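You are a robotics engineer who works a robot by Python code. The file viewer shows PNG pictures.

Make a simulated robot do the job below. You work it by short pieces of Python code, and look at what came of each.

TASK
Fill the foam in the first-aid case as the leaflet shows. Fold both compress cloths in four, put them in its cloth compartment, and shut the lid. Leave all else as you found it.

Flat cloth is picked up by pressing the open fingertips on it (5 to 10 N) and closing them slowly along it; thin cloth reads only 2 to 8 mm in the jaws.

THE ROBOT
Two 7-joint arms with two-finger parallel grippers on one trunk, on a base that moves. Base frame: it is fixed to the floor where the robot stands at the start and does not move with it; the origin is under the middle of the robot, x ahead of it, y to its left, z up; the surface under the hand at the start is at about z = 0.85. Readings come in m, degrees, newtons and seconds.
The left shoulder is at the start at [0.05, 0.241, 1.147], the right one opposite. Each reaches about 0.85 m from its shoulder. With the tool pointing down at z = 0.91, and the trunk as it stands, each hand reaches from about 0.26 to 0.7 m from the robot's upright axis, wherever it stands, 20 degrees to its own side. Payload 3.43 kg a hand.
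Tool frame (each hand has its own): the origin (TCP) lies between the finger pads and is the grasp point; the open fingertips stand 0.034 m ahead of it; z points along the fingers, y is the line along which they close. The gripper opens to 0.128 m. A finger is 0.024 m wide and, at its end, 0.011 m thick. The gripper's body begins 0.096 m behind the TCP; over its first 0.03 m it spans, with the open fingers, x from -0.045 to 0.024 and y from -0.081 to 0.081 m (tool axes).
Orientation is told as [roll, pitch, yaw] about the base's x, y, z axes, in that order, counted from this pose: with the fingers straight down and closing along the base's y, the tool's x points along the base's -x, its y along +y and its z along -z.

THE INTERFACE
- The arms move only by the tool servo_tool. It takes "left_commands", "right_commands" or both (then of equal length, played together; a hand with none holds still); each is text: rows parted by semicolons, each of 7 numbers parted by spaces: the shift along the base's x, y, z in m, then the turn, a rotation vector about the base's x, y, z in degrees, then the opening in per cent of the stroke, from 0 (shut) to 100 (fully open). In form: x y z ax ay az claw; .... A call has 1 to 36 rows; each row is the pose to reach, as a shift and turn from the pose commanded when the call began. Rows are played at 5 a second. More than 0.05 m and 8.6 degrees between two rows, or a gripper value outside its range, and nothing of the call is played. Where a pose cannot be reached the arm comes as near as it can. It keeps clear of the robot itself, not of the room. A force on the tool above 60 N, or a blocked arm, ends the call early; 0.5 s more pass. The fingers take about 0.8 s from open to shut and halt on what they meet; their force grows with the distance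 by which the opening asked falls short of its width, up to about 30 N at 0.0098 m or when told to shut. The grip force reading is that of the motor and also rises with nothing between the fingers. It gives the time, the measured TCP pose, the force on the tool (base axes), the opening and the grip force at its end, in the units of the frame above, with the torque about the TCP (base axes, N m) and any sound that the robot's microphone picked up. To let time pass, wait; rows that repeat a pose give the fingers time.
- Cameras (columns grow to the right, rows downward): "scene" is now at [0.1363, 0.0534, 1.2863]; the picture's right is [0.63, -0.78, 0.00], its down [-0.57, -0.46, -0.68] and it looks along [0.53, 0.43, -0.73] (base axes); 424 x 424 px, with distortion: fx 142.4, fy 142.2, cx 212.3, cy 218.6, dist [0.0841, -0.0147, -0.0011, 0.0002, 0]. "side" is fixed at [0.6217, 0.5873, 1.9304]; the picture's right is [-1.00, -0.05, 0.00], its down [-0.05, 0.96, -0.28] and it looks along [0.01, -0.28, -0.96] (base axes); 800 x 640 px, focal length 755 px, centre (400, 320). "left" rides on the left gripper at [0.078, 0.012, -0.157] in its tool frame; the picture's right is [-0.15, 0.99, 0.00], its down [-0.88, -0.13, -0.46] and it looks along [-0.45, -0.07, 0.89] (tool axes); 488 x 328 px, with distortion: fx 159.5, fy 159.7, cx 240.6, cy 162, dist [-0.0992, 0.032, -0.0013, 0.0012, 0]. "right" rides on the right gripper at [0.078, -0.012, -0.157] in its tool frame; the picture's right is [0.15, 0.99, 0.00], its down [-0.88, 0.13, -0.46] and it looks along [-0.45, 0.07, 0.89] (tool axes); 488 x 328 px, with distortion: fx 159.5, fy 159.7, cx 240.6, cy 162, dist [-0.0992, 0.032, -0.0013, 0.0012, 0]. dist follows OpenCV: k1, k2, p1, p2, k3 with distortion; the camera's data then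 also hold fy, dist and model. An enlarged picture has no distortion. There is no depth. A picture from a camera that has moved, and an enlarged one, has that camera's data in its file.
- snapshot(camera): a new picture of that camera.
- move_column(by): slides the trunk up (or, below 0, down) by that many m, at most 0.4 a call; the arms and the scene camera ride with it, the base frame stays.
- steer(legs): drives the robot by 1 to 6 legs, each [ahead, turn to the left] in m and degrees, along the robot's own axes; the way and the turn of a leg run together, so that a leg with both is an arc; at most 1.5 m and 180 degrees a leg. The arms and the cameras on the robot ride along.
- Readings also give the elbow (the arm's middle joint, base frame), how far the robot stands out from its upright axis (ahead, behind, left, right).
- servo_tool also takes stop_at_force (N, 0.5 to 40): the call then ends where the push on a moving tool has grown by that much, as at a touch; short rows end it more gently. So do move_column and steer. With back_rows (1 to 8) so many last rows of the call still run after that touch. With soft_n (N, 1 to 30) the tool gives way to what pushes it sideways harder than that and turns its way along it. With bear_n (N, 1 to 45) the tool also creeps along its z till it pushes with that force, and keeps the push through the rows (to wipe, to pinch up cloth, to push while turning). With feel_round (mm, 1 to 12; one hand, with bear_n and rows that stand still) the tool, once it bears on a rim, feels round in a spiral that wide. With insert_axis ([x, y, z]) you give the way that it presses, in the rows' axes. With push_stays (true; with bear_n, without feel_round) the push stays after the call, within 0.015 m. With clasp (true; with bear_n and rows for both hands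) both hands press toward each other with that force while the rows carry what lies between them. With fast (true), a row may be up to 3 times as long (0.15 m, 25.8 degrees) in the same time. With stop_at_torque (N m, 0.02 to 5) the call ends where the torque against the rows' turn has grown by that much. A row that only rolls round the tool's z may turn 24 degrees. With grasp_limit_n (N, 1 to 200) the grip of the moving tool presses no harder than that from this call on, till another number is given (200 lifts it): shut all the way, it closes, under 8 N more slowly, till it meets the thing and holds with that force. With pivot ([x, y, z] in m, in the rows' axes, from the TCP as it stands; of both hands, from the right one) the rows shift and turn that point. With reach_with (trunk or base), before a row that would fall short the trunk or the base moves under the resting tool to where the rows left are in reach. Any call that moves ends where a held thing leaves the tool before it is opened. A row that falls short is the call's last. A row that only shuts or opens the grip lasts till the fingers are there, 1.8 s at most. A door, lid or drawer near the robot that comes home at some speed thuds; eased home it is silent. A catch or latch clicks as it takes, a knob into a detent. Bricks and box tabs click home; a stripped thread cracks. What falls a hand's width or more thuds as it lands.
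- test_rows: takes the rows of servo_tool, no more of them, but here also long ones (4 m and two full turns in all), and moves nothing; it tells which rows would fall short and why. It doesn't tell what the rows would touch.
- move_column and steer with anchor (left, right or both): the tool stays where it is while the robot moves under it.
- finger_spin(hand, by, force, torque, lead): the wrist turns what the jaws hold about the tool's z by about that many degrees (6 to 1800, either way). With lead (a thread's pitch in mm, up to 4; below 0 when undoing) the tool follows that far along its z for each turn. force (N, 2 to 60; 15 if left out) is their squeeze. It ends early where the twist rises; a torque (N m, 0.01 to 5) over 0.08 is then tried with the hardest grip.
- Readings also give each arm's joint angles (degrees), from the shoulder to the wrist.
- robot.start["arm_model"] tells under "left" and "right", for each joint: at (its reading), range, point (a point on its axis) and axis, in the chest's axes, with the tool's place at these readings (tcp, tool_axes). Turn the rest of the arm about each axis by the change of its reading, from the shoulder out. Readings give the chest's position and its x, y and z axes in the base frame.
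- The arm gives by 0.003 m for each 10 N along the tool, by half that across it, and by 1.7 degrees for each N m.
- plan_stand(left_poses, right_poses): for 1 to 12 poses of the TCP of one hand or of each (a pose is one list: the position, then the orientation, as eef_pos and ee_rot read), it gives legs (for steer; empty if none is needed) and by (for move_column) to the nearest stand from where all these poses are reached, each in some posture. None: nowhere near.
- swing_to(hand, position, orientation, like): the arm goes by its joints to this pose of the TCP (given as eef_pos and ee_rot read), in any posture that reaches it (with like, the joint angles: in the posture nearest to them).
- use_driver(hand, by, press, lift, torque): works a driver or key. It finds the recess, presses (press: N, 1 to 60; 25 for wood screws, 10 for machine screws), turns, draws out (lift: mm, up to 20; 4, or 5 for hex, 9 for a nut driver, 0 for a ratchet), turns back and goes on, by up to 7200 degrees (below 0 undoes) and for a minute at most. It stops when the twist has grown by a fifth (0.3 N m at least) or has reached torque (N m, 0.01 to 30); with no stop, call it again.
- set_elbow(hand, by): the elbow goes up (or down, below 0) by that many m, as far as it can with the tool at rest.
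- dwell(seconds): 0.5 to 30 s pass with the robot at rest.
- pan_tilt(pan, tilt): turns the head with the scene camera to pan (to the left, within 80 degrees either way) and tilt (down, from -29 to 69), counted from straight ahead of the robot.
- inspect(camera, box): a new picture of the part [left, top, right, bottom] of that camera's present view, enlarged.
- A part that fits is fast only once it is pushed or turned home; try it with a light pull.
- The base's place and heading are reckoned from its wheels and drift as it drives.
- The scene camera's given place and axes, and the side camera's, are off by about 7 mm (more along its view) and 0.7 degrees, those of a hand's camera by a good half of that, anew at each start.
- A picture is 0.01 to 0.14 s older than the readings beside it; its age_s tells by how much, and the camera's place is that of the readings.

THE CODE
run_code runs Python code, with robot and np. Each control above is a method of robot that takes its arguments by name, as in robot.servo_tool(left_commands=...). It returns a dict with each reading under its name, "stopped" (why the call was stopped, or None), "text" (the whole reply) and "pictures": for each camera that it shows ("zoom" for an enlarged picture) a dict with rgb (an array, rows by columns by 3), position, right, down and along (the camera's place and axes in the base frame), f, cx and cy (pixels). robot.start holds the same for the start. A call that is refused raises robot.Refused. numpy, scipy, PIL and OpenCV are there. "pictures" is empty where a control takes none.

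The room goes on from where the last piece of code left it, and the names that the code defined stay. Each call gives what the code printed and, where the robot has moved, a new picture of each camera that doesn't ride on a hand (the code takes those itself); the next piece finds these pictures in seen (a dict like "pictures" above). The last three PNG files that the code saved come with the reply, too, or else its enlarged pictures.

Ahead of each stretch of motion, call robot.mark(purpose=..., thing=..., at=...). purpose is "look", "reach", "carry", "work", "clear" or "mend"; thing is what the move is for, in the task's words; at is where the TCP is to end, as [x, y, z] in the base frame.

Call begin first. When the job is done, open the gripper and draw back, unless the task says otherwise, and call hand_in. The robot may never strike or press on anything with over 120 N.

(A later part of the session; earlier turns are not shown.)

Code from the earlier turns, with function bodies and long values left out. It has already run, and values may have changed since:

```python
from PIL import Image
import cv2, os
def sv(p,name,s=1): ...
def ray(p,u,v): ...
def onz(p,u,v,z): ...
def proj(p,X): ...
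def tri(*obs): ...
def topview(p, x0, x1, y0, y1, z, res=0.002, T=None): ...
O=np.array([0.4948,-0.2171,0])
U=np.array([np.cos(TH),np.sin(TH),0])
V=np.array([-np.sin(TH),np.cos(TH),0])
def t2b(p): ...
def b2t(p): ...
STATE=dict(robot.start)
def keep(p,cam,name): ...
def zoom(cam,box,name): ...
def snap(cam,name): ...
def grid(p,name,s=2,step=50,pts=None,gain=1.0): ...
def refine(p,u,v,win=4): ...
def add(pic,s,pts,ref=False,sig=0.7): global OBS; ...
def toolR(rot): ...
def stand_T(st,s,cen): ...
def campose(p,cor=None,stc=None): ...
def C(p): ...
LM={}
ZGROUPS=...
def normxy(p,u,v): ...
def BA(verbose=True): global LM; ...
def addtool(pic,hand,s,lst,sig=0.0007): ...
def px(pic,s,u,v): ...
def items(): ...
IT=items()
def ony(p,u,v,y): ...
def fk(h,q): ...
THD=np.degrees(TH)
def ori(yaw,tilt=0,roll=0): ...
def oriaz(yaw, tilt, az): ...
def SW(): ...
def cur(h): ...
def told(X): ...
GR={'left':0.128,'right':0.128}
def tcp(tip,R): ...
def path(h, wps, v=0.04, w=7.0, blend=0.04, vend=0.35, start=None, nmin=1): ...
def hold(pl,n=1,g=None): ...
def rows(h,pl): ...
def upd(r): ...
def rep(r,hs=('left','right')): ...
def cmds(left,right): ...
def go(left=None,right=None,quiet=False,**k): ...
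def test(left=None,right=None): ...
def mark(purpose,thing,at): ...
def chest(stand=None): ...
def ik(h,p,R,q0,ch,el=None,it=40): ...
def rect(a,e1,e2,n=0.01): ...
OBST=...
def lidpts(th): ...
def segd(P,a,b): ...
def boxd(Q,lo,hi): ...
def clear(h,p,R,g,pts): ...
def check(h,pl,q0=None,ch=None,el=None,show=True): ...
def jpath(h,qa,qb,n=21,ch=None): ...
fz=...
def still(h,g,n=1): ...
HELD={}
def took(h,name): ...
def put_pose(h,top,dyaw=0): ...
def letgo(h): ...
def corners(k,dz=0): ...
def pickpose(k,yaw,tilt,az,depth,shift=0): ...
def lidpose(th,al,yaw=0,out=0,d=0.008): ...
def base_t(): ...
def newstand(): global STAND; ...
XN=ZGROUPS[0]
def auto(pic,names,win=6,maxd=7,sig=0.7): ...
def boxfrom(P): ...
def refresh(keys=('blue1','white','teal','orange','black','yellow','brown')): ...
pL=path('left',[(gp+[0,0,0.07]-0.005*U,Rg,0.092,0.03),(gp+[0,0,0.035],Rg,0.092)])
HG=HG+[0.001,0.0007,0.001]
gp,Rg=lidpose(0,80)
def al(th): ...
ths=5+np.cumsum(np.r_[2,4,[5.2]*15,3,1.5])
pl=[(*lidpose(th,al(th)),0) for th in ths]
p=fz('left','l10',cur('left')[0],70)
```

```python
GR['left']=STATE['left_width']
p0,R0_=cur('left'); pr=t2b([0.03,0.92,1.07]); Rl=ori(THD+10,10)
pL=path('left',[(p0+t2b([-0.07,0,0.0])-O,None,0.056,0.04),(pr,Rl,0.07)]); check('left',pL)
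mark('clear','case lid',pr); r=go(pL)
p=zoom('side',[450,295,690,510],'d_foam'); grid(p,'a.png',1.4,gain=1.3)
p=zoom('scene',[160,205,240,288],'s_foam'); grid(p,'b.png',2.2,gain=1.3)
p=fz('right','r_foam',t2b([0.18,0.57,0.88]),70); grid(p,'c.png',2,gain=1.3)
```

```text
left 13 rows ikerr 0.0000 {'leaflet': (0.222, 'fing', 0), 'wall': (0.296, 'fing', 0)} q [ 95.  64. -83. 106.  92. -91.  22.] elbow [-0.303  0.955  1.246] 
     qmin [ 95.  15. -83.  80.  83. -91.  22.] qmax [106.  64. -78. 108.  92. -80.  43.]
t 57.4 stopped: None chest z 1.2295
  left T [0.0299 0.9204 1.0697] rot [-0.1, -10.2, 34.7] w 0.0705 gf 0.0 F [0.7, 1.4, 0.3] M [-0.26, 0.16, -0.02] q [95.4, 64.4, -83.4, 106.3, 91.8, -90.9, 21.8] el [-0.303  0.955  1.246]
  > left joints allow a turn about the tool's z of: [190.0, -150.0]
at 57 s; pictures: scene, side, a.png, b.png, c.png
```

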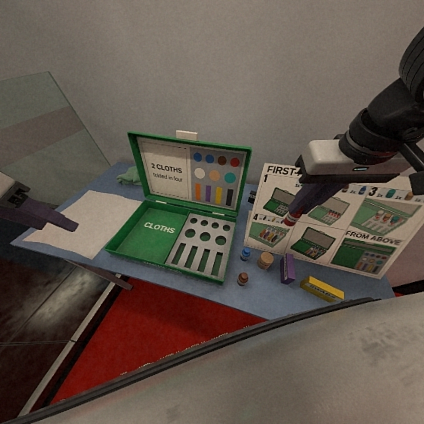

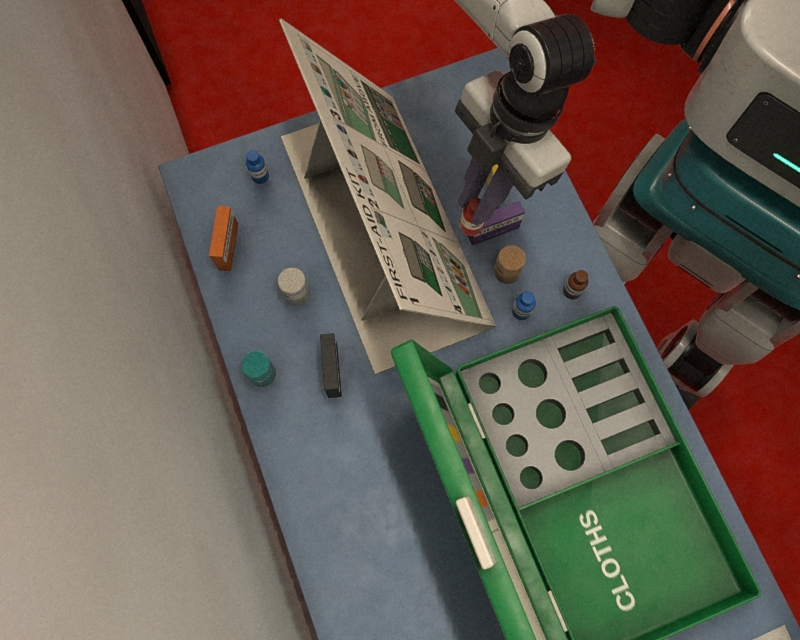

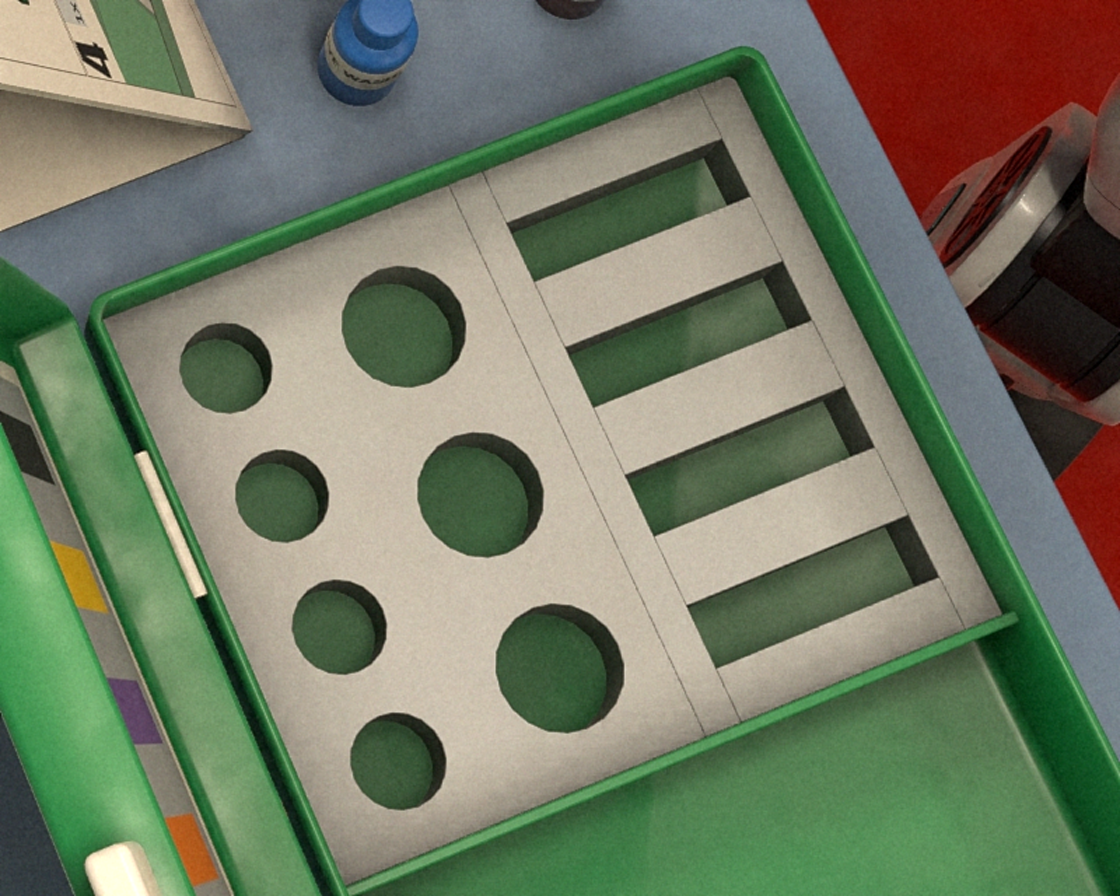

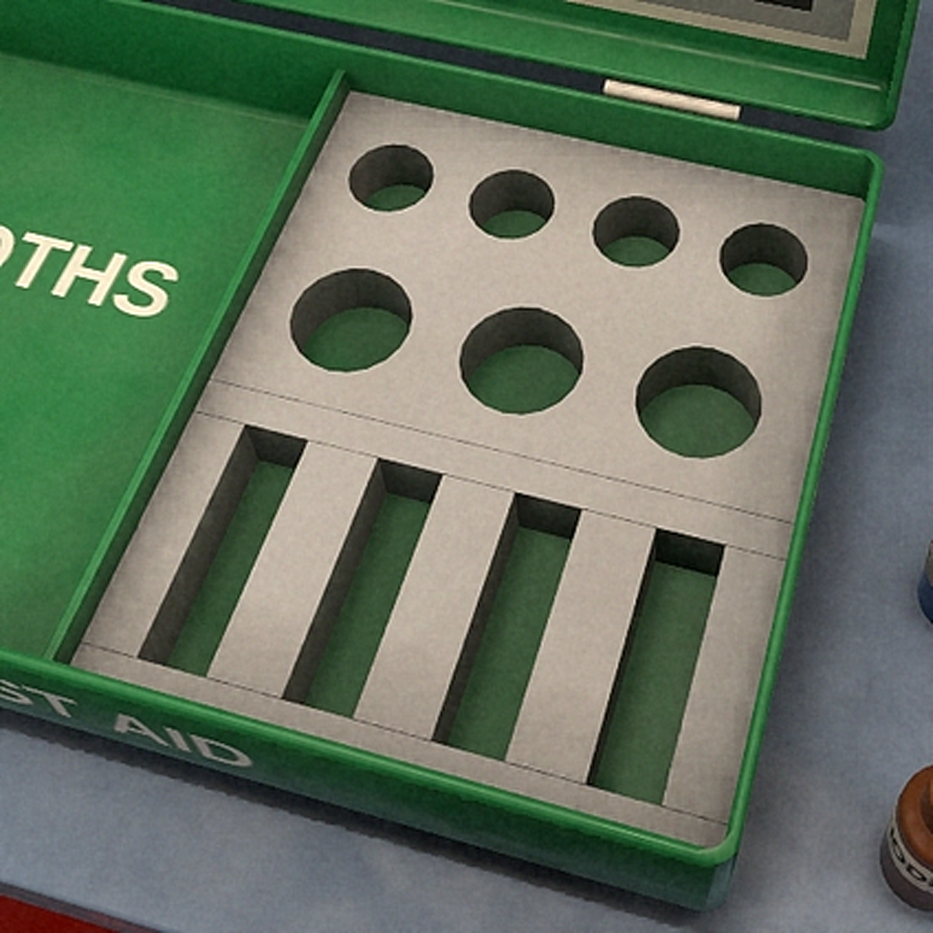

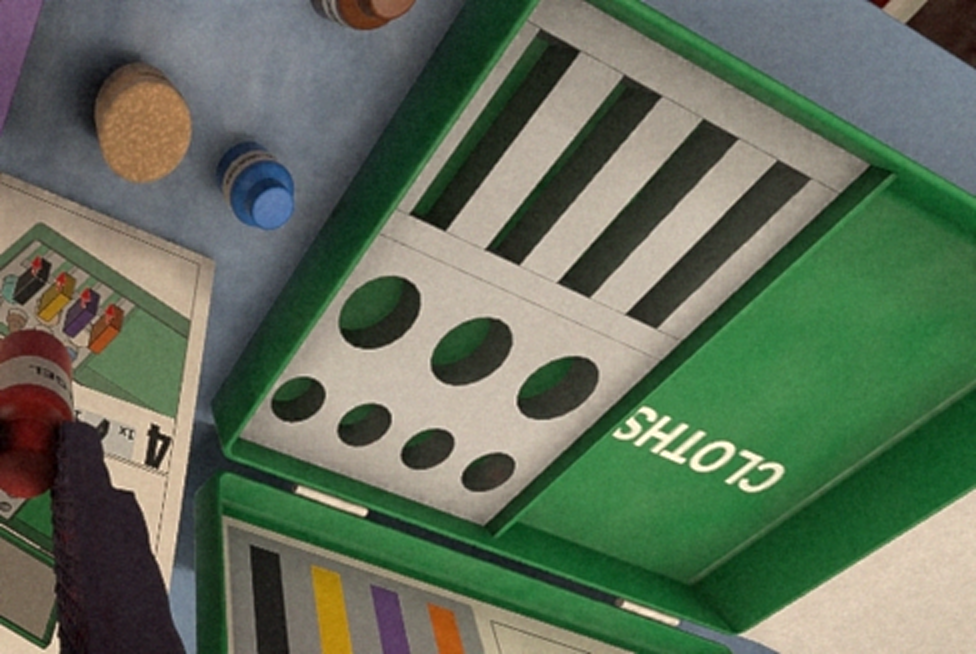

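```python
def slots(lst): return {f's{i}{k}':v for i,s in enumerate(lst) for k,v in s.items()}
add('d_foam',1.4,slots([dict(BR=(508,225),FR=(721,140),FL=(749,197),BL=(535,281)),dict(BR=(567,349),FR=(781,262),FL=(811,321),BL=(594,407)),dict(BR=(626,475),FR=(844,388),FL=(873,448),BL=(655,535)),dict(BR=(688,605),FR=(907,516),FL=(938,578),BL=(717,667))]),True,1.2)
add('s_foam',2.2,slots([dict(BR=(724,546),BL=(655,529),FL=(587,783),FR=(662,805)),dict(BR=(581,510),BL=(515,492),FL=(434,741),FR=(505,762)),dict(BR=(442,475),BL=(378,458),FL=(283,698),FR=(354,719)),dict(BR=(307,441),BL=(246,425),FL=(138,657),FR=(206,677))]),True)
add('r_foam',2,slots([dict(FR=(540,30),FL=(580,52),BL=(446,231),BR=(410,213)),dict(FR=(624,75),FL=(661,96),BL=(521,265),BR=(486,249)),dict(FR=(703,119),FL=(739,139),BL=(591,298),BR=(557,282)),dict(FR=(778,160),FL=(811,179),BL=(657,328),BR=(626,314))]),True)
add('d_foam',1.4,dict(h0=(225.5,368),h1=(282,495.5),h2=(339.5,627),h3=(398,761),r0=(404,326.5),r1=(481,494),r2=(560,668)),sig=1.2)
add('s_foam',2.2,dict(h3=(391,177),h2=(512,204),h1=(636,231),h0=(764,259),r2=(351,319),r1=(521,360),r0=(699,402)))
add('r_foam',2,dict(h0=(298,399),h1=(364.5,424.5),h2=(428,449),h3=(489,472),r0=(379,312),r1=(471,351),r2=(558,388)))
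SN=[f's{i}{k}' for i in range(4) for k in('FR','FL','BR','BL')]; HN=['h0','h1','h2','h3','r0','r1','r2']
ZGROUPS.append(SN+HN); BA(); refresh()
for k in HN: print(k,b2t(LM[k]))
for i in range(4):
    P=b2t(np.array([LM[f's{i}{k}'] for k in('FR','FL','BR','BL')])); print(i,P.mean(0),'L',(P[2:,0].mean()-P[:2,0].mean()).round(4),'W',(P[1::2,1].mean()-P[::2,1].mean()).round(4),'ang',np.degrees(np.arctan2(*(P[2:].mean(0)-P[:2].mean(0))[1::-1])).round(2))
zf=LM['h0'][2]
print('hole dia',np.linalg.norm(onz(*px('d_foam',1.4,179.5,368),zf)-onz(*px('d_foam',1.4,272,368),zf)),np.linalg.norm(onz(*px('d_foam',1.4,342,326),zf)-onz(*px('d_foam',1.4,466,326),zf)))
print('slot floor',b2t(tri(px('d_foam',1.4,706,159),px('s_foam',2.2,716,575))[0]), 'rim',b2t(tri(px('d_foam',1.4,748,52),px('s_foam',2.2,725,857))[0]))
o,d=ray(*px('s_foam',2.2,716,575)); X=LM['s0BR']; t=((X-o)[:2]@d[:2])/(d[:2]@d[:2]); print('floor z',(o+t*d)[2])
p=zoom('side',[380,330,640,640],'d_lid'); p2=zoom('scene',[120,115,260,225],'s_lid')
grid(p,'a.png',1.2,gain=1.2); grid(p2,'b.png',2,gain=1.2)
```

```text
rms 0.5 tool [ 0.1  0.   0.3 -0.1  0.1  0.3 -0.3 -0.4  0.5  0.4  0.5 -0.3 -1.6  0.  -2.   0.  -0.5 -0.5 -0.2  0.1]
  big s1 yFL [ 2.8 -0.9]
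scene [ 0.13 -0.46  0.39] [-1.1  0.6  5.2]
side [ 0.25 -0.24 -0.26] [ 0.3 -6.   5.6]
left [ 0.01 -0.3  -0.03] [-3.  -1.3  0.2]
right [-0.23  0.01  0.14] [ 1.8 -1.  -5.6]
stand 1 [-0.3 -0.9] 0.37
h0 [0.2529 0.5086 0.8798]
h1 [0.2528 0.5556 0.8799]
h2 [0.2527 0.6026 0.8799]
h3 [0.2527 0.6495 0.88  ]
r0 [0.1907 0.5174 0.8798]
r1 [0.1906 0.5794 0.8798]
r2 [0.1906 0.6415 0.8799]
0 [0.1022 0.5085 0.8798] L 0.0822 W 0.0224 ang 0.11
1 [0.1022 0.5554 0.8799] L 0.0821 W 0.0224 ang 0.1
2 [0.1021 0.6023 0.8799] L 0.0822 W 0.0225 ang 0.07
3 [0.102  0.6492 0.8799] L 0.0822 W 0.0224 ang 0.13
hole dia 0.03132267366365815 0.042141405312429575
slot floor [0.0982 0.5036 0.9519] rim [0.0469 0.4763 0.9003]
floor z 0.8564353081024482
at 57 s; pictures: a.png, b.png
```

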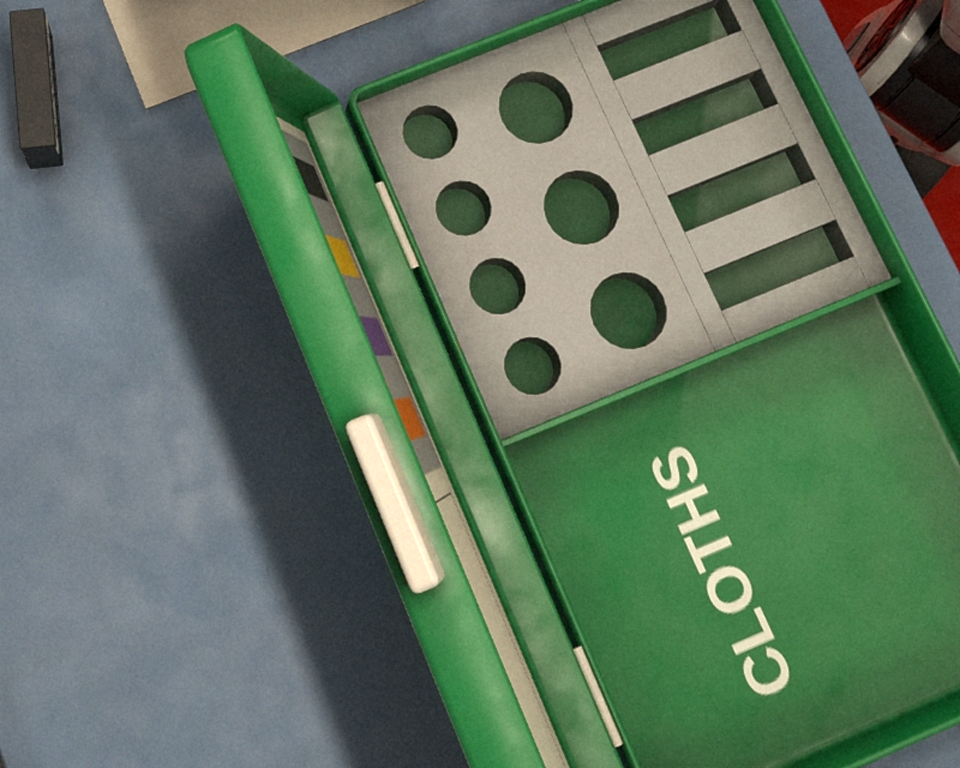

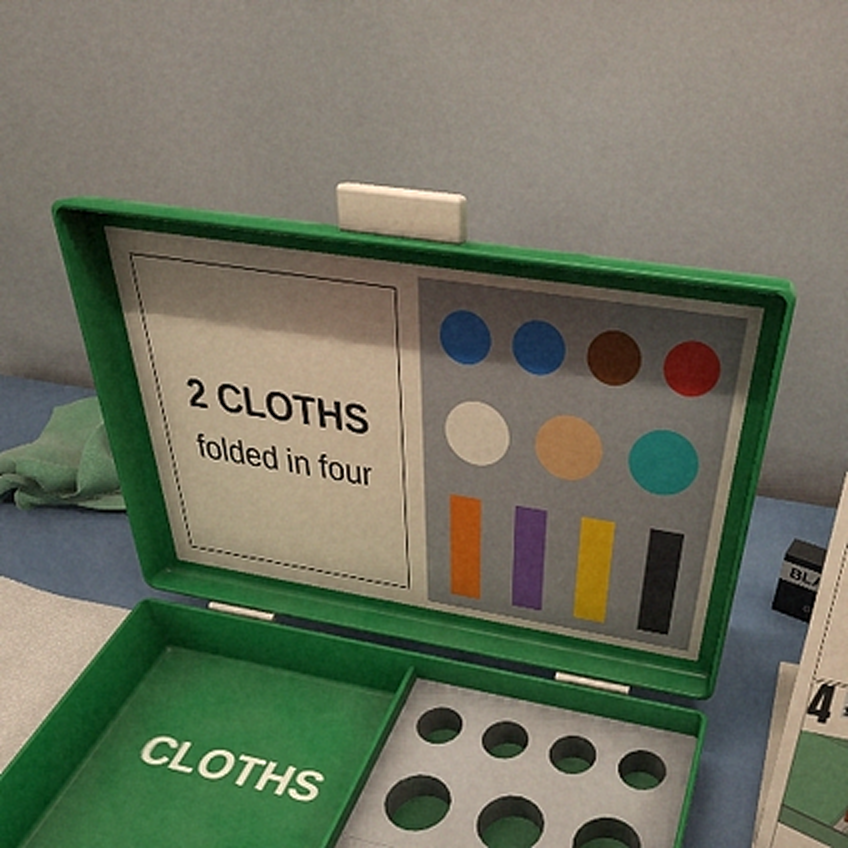

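```python
TABR=tri(px('d_lid',1.2,378,414),px('s_lid',2,465,197)); TABL=tri(px('d_lid',1.2,444,582),px('s_lid',2,337,186))
print(b2t(TABR[0]),TABR[1],b2t(TABL[0]),TABL[1])
print('lid corner',b2t(tri(px('d_lid',1.2,238,25),px('s_lid',2,793,285))[0]))
print('hinge',b2t(tri(px('d_lid',1.2,380,183),px('s_lid',2,629,689))[0]),b2t(tri(px('d_lid',1.2,618,745),px('s_lid',2,209,606))[0]))
def lidpts(th):
    t=np.radians(th); r=np.array([-np.cos(t),0,np.sin(t)]); n=np.array([np.sin(t),0,np.cos(t)]); a=np.array([0.302,0.471,0.901])
    return t2b(np.vstack([rect(a,0.258*r,[0,0.424,0]),rect(a+0.032*n,0.258*r,[0,0.424,0]),rect(a+0.258*r+0.012*n+[0,0.176,0],0.021*r,[0,0.072,0])]))
OBST['lid']=lidpts(100)
HT=dict(red=.065,brown=.065,blue1=.065,blue2=.065,tan=.058,white=.058,teal=.058,orange=.059,black=.059,yellow=.059,purple=.059)
ZF=LM['h0'][2]; ZFLOOR=0.855
def hole(k): return LM[k].copy() if k[0]!='s' else np.mean([LM[k+c] for c in('FR','FL','BR','BL')],0)
def circ(c,r,n=48,R=np.eye(3)): return [c+R@np.array([r*np.cos(a),r*np.sin(a),0]) for a in np.linspace(0,2*np.pi,n,endpoint=False)]
def dots(p,name,sets,s=2,gain=1.4):
    a=np.clip(np.asarray(p['rgb']).astype(np.float32)*gain,0,255).astype(np.uint8); a=cv2.resize(a,None,fx=s,fy=s,interpolation=cv2.INTER_CUBIC)
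    for P,col in sets:
        for q in proj(C(p),P):
            x,y=int(round((q[0]+.5)*s-.5)),int(round((q[1]+.5)*s-.5))
            if 0<=x<a.shape[1]-1 and 0<=y<a.shape[0]-1: a[y:y+2,x:x+2]=col
    if name: Image.fromarray(a).save(name)
    return a
def heldgeom(h):
    H=HELD[h]; p,R=cur(h); D=R@H['R'].T; top=p+R@H['off']; k=H['name']; bot=top-D[:,2]*HT[k]
    if H['ang'] is None:
        rb=0.0148 if HT[k]>0.06 else 0.02; rt=0.0095 if HT[k]>0.06 else 0.02
        return top,bot,circ(top,rt,36,D),circ(bot+D[:,2]*0.001,rb,48,D)
    a=np.radians(H['ang']); d=D@np.array([np.cos(a),np.sin(a),0]); n=D@np.array([-np.sin(a),np.cos(a),0])
    rc=lambda c:[c+s*.04*d+t*.01*n for s in(-1,1) for t in np.linspace(-1,1,5)]+[c+s*.04*d+t*.01*n for t in(-1,1) for s in np.linspace(-1,1,17)]
    return top,bot,rc(top),rc(bot)
def holepts(k):
    if k[0]!='s': return circ(LM[k],0.0158 if k[0]=='h' else 0.0211)
    c=[LM[k+x] for x in('FR','FL','BL','BR')]; return [c[i]+(c[(i+1)%4]-c[i])*t for i in range(4) for t in np.linspace(0,1,12 if i%2 else 4)]
def look(h,k,tag):
    top,bot,T,B=heldgeom(h); sets=[(T,(255,255,0)),(B,(255,0,255)),(holepts(k),(0,255,255))]
    p=fz(h,tag+'h',bot+[0,0,0.015],30); dots(p,'a.png',sets)
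    p=fz('scene',tag+'s',bot+[0,0,0.015],35); dots(p,'b.png',sets)
    print('bottom',b2t(bot),'hole',b2t(hole(k)))
HELD['right']['off'][1]=0.0
def over(h,k,gap,yaw=0):
    H=HELD[h]; y0=np.degrees(np.arctan2(-H['R'][0,1],H['R'][1,1])) if H['ang'] is None else H['ang']
    d=THD+yaw-y0
    if H['ang'] is not None:
        yt=np.degrees(np.arctan2(-H['R'][0,1],H['R'][1,1])); d=(THD+0.1-H['ang']); d=d-180*round((yt+d-THD-yaw)/180)
    return put_pose(h,hole(k)+[0,0,gap+HT[H['name']]],d)
p1,R1=over('right','h0',0.007); p0,R0_=cur('right')
pR=path('right',[(t2b([0.215,0.47,1.07]),None,0,0.05),(p1+[0,0,0.055],R1,0,0.03),(p1,R1,0)],vend=0.2)
check('right',pR); mark('carry','red bottle',p1-[0,0,0.03]); r=go(right=pR); look('right','h0','i0')
```

```text
[0.3724 0.6476 1.1684] [0.0025, 0.0025] [0.3728 0.7166 1.167 ] [0.001, 0.001]
lid corner [0.3618 0.4766 1.1496]
hinge [0.2952 0.5287 0.9072] [0.2947 0.8388 0.9049]
right 9 rows ikerr 0.0000 {'leaflet': (0.056, 'body', 8), 'wall': (0.306, 'upper', 8), 'lid': (0.04, 'fing', 8)} q [  88.   37.  -92.  112. -104.   91.  -74.] elbow [0.259 0.214 1.22 ] 
     qmin [  88.   37.  -92.  112. -104.   91.  -95.] qmax [102.  70. -78. 137. -82. 102. -74.]
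t 59.5 stopped: None chest z 1.2288
  right T [0.2479 0.5087 0.9736] rot [0.2, -11.7, 24.4] w 0.0178 gf 18.0 F [0.8, 2.4, 1.8] M [-0.32, 0.12, -0.16] q [87.9, 37.2, -92.0, 111.7, -104.2, 90.4, -74.6] el [0.259 0.213 1.219]
  > right joints allow a turn about the tool's z of: [250.0, -100.0]
bottom [0.2525 0.509  0.8865] hole [0.2529 0.5086 0.8798]
at 60 s; pictures: scene, side, a.png, b.png
```

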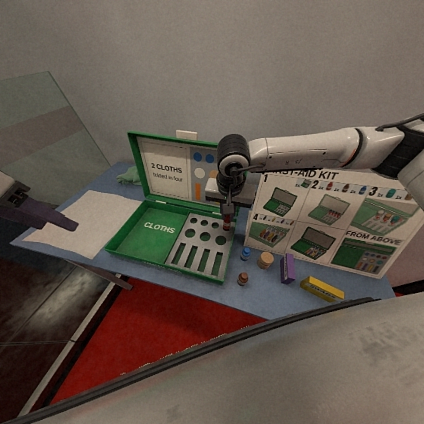

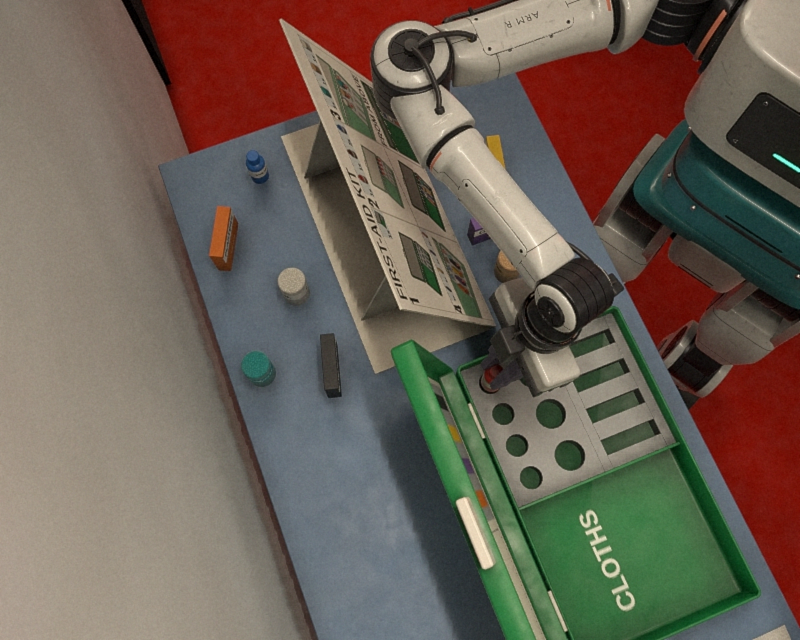

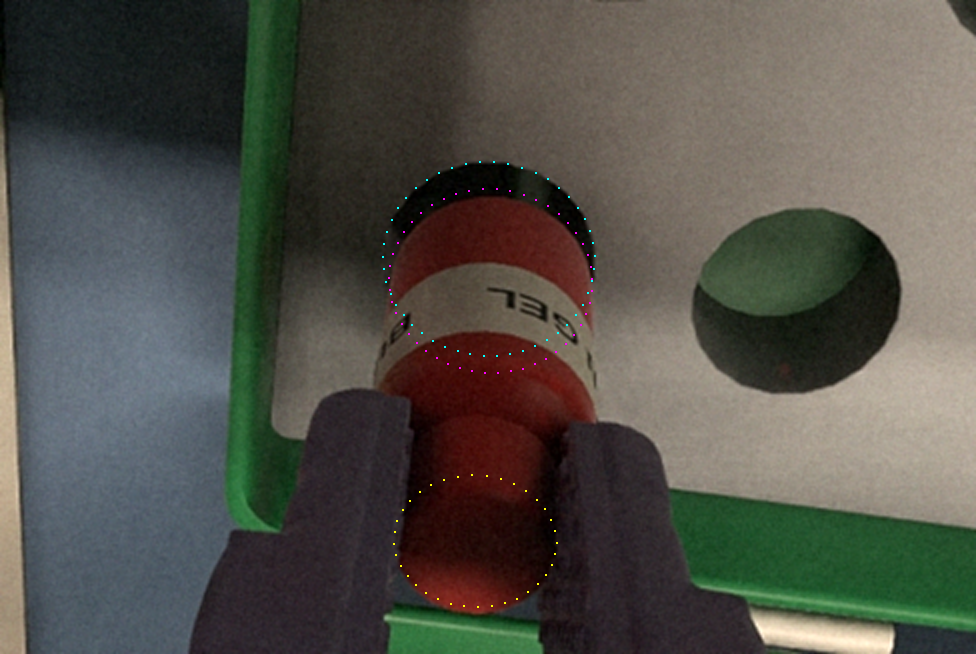

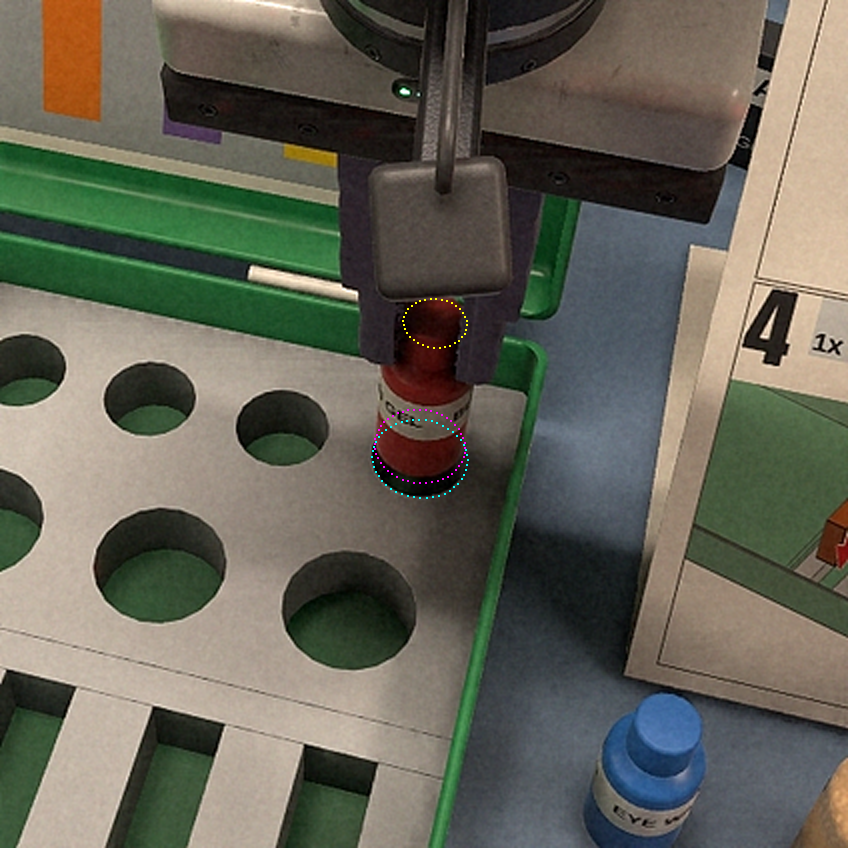

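```python
OBST['lid']=lidpts(103)
def insert(h,k,du=0,dv=0,zb=0.8535,f=7):
    top,bot,_,_=heldgeom(h); p,R=cur(h); d=hole(k)+du*U+dv*V-bot; d[2]=0
    n=int(np.ceil((bot[2]-zb)/0.005)); pl=[(p+d-[0,0,(bot[2]-zb)*(i+1)/n],R,0) for i in range(n)]
    r=go(**{h:pl},stop_at_force=f); print('bottom now',b2t(heldgeom(h)[1])); return r
r=insert('right','h0',du=-0.0005); look('right','h0','i1')
```

```text
t 61.3 stopped: None chest z 1.2288
  right T [0.2482 0.5078 0.9412] rot [0.2, -11.7, 24.4] w 0.0178 gf 17.6 F [0.6, 2.2, 2.6] M [-0.39, 0.11, -0.2] q [84.6, 37.0, -94.2, 111.0, -108.1, 87.5, -74.2] el [0.258 0.214 1.203]
  > right joints allow a turn about the tool's z of: [260.0, -100.0]
bottom now [0.2528 0.5081 0.8541]
bottom [0.2528 0.5081 0.8541] hole [0.2529 0.5086 0.8798]
at 61 s; pictures: scene, side, a.png, b.png
```

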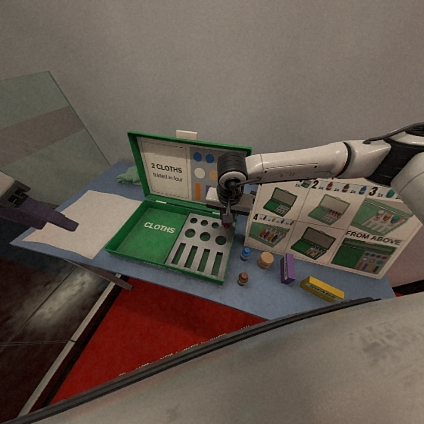

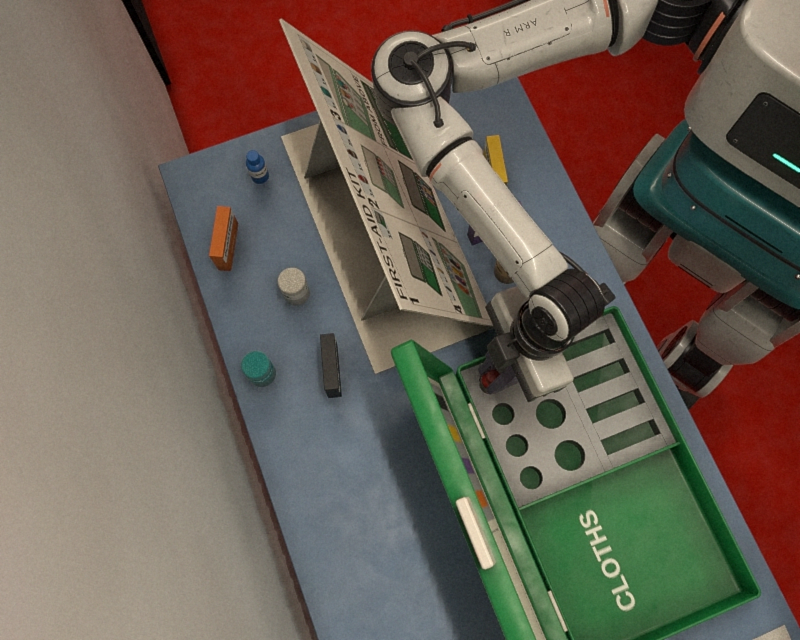

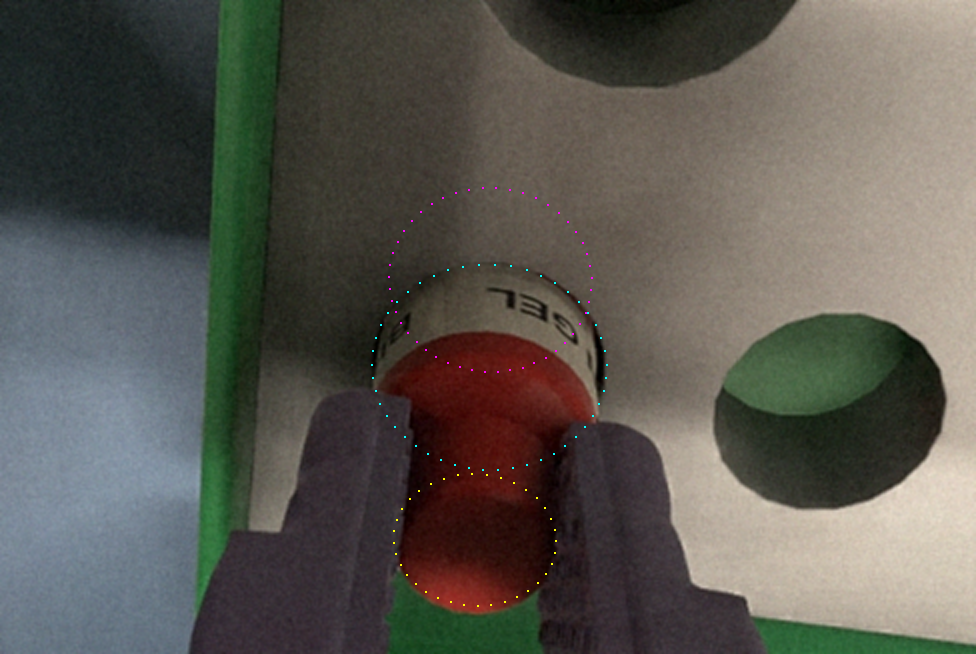

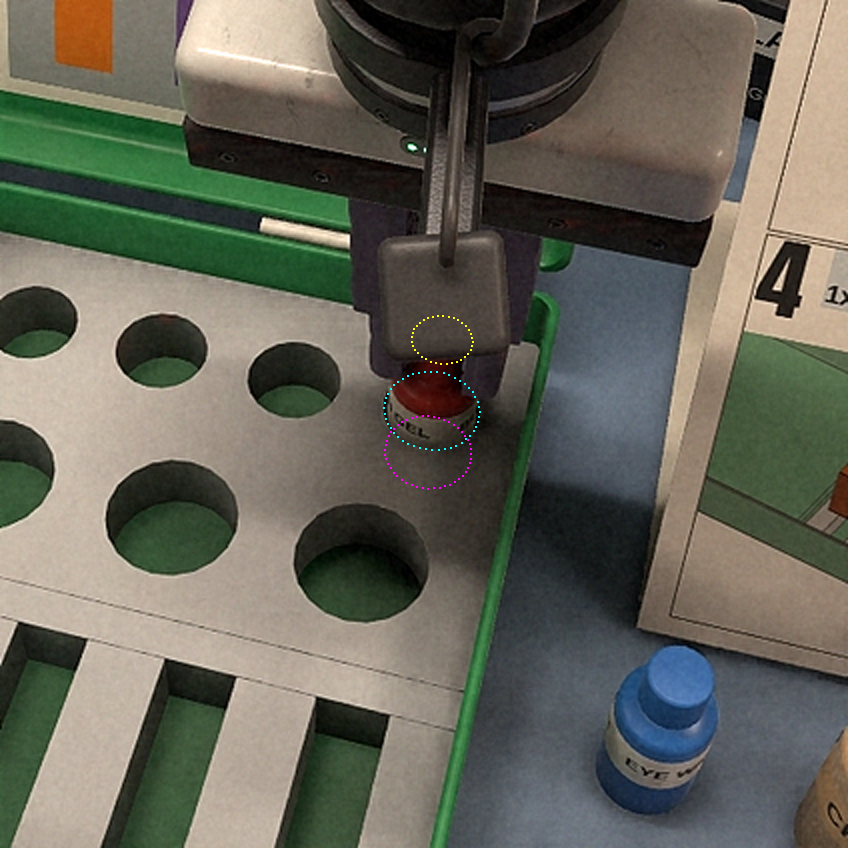

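```python
def release(h,g,thing,up=0.06):
    p0,R0_=cur(h); mark('clear',thing,p0+[0,0,up]); r=go(**{h:still(h,g)},quiet=True); letgo(h); return p0,R0_
def peek(h,k,tag,half=40):
    P=corners(k) if 'ang' in IT[k] else circ(IT[k]['c'],0.0095 if HT[k]>0.06 else 0.02,24)
    p=fz(h,tag,IT[k]['c'],half); dots(p,'a.png',[(P,(255,0,255))]); 
    if 'ang' in IT[k]: grid(p,'a.png',2,pts=proj(C(p),P),gain=1.4)
p0,R0_=release('right',0.029,'red bottle')
gp,Rg=pickpose('brown',-5,0,0,0.012)
pR=path('right',[(p0+[0,0,0.06],None,0.03,0.03),(gp+[0,0,0.07],Rg,0.04,0.03),(gp+[0,0,0.03],Rg,0.04)])
check('right',pR); mark('reach','brown bottle',gp); r=go(right=pR); peek('right','brown','g1')
```

```text
right 9 rows ikerr 0.0032 {'leaflet': (0.042, 'fing', 1), 'wall': (0.306, 'upper', 1), 'lid': (0.038, 'fing', 0)} q [ 83.  44. -91. 143. -97.  91. -45.] elbow [0.254 0.178 1.2  ] 
     qmin [  83.   37.  -93.  111. -106.   89.  -75.] qmax [ 90.  44. -86. 143. -89.  95. -45.]
t 64.7 stopped: None chest z 1.23
  right T [0.0748 0.419  0.9655] rot [-0.3, -0.4, 19.6] w 0.0408 gf 0.0 F [-0.7, 3.0, 1.6] M [-0.29, -0.14, -0.03] q [82.6, 43.2, -90.5, 143.4, -97.8, 91.5, -44.4] el [0.254 0.18  1.199]
  > right joints allow a turn about the tool's z of: [220.0, -120.0]
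at 65 s; pictures: scene, side, a.png
```

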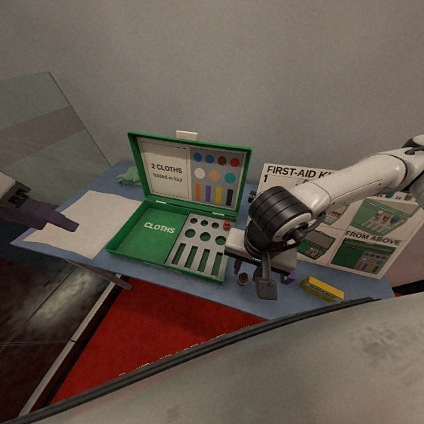

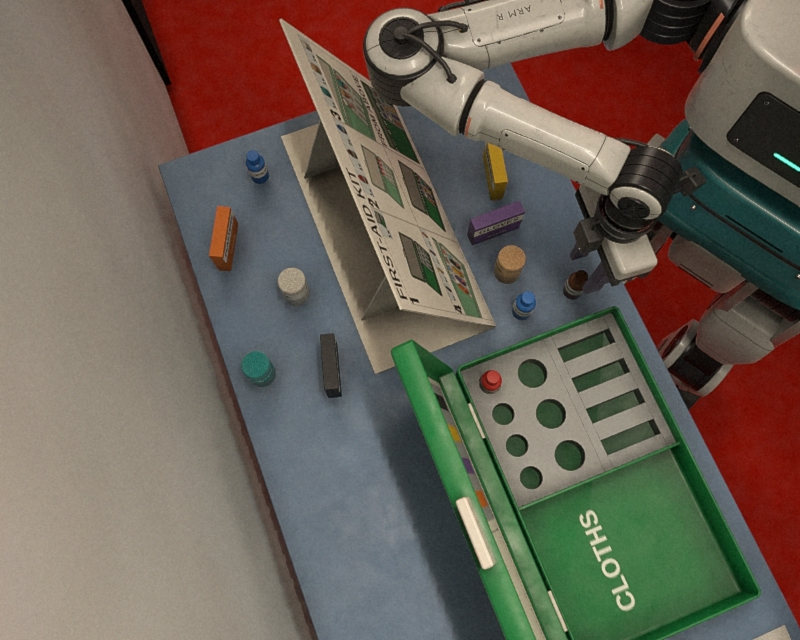

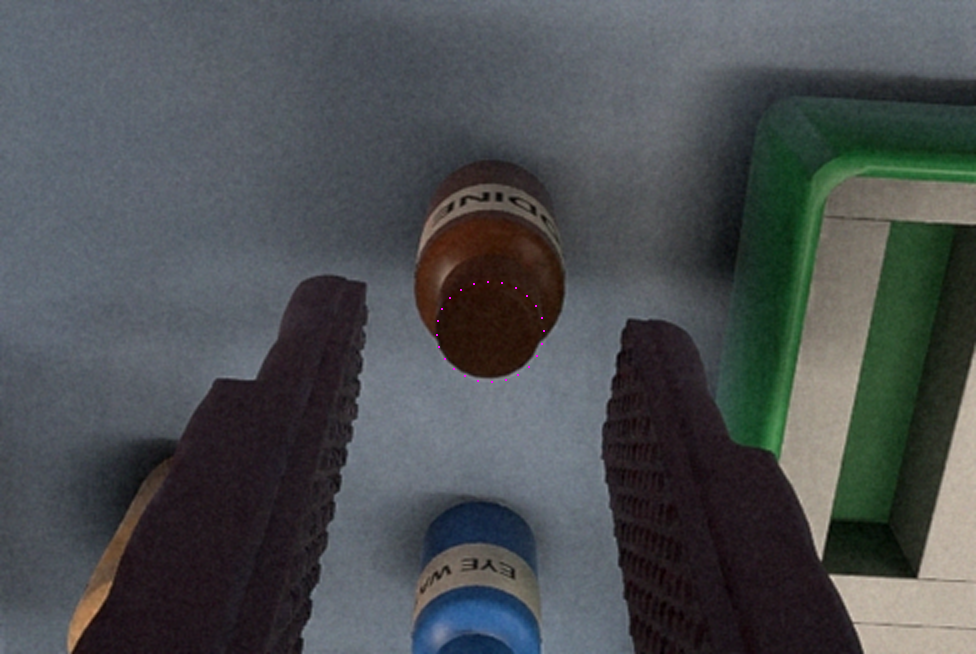

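```python
def grab(h,k,gp,Rg,g,lim=20):
    pl=path(h,[(gp,Rg,g)],v=0.02); r=go(**{h:hold(pl,1)+[(gp,Rg,0)]},grasp_limit_n=lim); took(h,k); HELD[h]['off'][1]=0
    w=0.02 if 'ang' in IT[k] else (0.019 if HT[k]>0.06 else 0.04)
    return abs(STATE[h+'_width']-(w-0.0012))<0.002 and r['stopped'] is None
if grab('right','brown',gp,Rg,0.038):
    p1,R1=over('right','h1',0.007); p0,R0_=cur('right')
    pR=path('right',[(p0+[0,0,0.095]+0.012*U+0.008*V,None,0,0.03),(p1+[0,0,0.058],R1,0,0.025),(p1,R1,0)],vend=0.2)
    check('right',pR); mark('carry','brown bottle',p1-[0,0,0.03]); r=go(right=pR); look('right','h1','i2')
```

```text
t 66.7 stopped: None chest z 1.2295
  right T [0.0765 0.4192 0.9362] rot [0.0, 0.2, 19.2] w 0.0178 gf 12.6 F [-0.5, -0.1, 3.5] M [0.13, -0.04, -0.12] q [79.6, 44.0, -95.0, 142.1, -104.0, 88.3, -45.6] el [0.251 0.174 1.185]
  > right joints allow a turn about the tool's z of: [220.0, -130.0]
right brown top in tool [ 0.0008 -0.0002  0.0222]
right 11 rows ikerr 0.0000 {'leaflet': (0.066, 'body', 10), 'wall': (0.305, 'upper', 6), 'lid': (0.04, 'body', 10)} q [ 86.  29. -88.  93. -93.  90. -85.] elbow [0.258 0.255 1.211] 
     qmin [  82.   29.  -93.   93. -100.   89.  -85.] qmax [ 91.  44. -83. 142. -84.  96. -46.]
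t 69.3 stopped: None chest z 1.227
  right T [0.2535 0.5559 0.974 ] rot [0.2, 0.4, 24.5] w 0.0175 gf 18.0 F [-1.9, 1.1, 1.0] M [-0.01, -0.22, -0.1] q [86.1, 29.5, -87.8, 93.5, -93.0, 90.3, -85.7] el [0.258 0.255 1.209]
  > right joints allow a turn about the tool's z of: [260.0, -80.0]
bottom [0.2523 0.5562 0.8868] hole [0.2528 0.5556 0.8799]
at 69 s; pictures: scene, side, a.png, b.png
```

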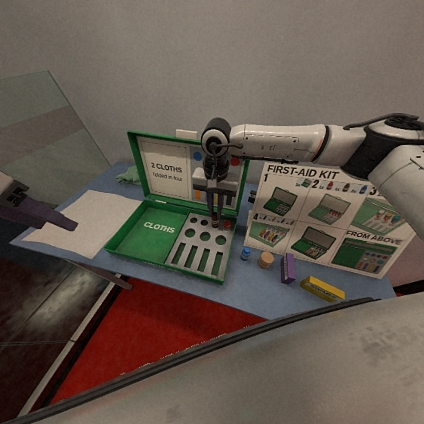

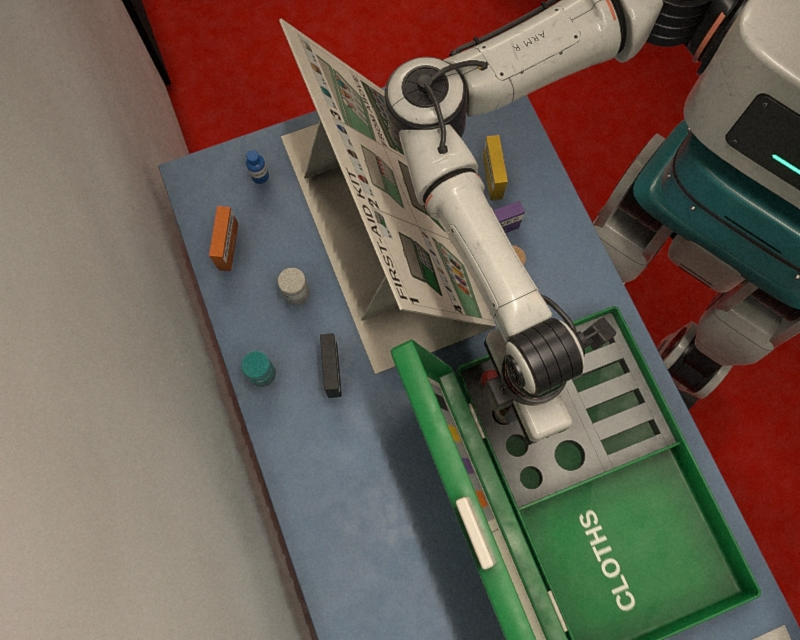

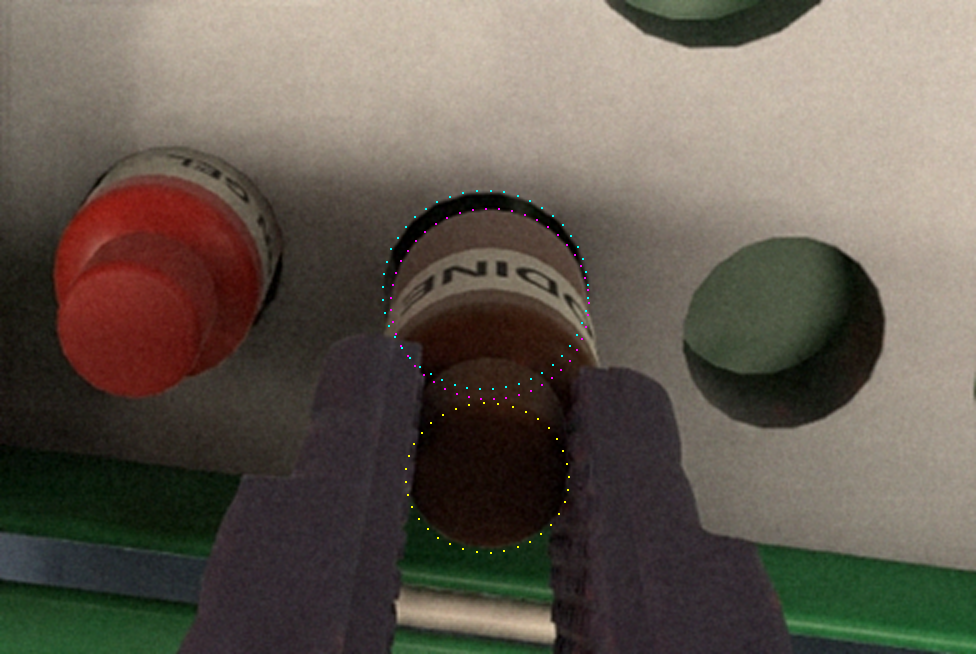

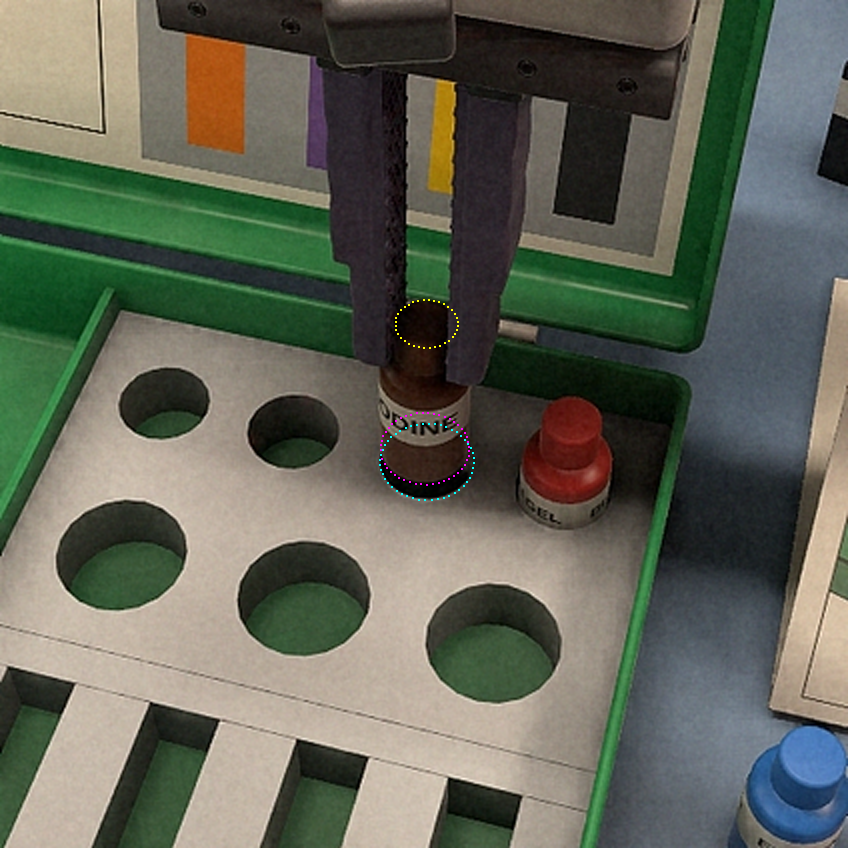

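```python
r=insert('right','h1',du=0.0002,zb=0.853)
if heldgeom('right')[1][2]<0.857:
    p0,R0_=release('right',0.029,'brown bottle')
    gp,Rg=pickpose('blue2',0,0,0,0.012)
    pR=path('right',[(p0+[0,0,0.055],None,0.03,0.025),(gp+[0,0,0.06],Rg,0.036,0.025),(gp+[0,0,0.03],Rg,0.036)])
    check('right',pR); mark('reach','blue bottle',gp); r=go(right=pR); peek('right','blue2','g2')
```

```text
t 71.0 stopped: None chest z 1.227
  right T [0.2537 0.5548 0.9411] rot [0.1, 0.4, 24.5] w 0.0175 gf 17.4 F [-0.7, 2.1, 4.3] M [-0.41, -0.07, -0.05] q [83.0, 29.4, -89.6, 92.8, -95.9, 87.2, -86.0] el [0.257 0.254 1.193]
  > right joints allow a turn about the tool's z of: [260.0, -80.0]
bottom now [0.2526 0.555  0.8539]
right 8 rows ikerr 0.0000 {'leaflet': (0.049, 'fing', 3), 'wall': (0.305, 'wrist', 0), 'lid': (0.035, 'body', 0)} q [ 84.  52. -89. 132. -95.  90. -70.] elbow [0.243 0.131 1.204] 
     qmin [ 84.  30. -89.  93. -95.  89. -86.] qmax [ 88.  53. -86. 132. -90.  93. -70.]
t 73.6 stopped: None chest z 1.2282
  right T [0.1609 0.4205 0.9664] rot [0.0, -0.1, 24.5] w 0.0346 gf 0.1 F [0.0, 2.3, 2.6] M [-0.35, 0.05, 0.02] q [83.6, 52.4, -88.7, 131.6, -95.5, 89.8, -70.3] el [0.243 0.132 1.206]
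  > right joints allow a turn about the tool's z of: [240.0, -100.0]
at 74 s; pictures: scene, side, a.png
```

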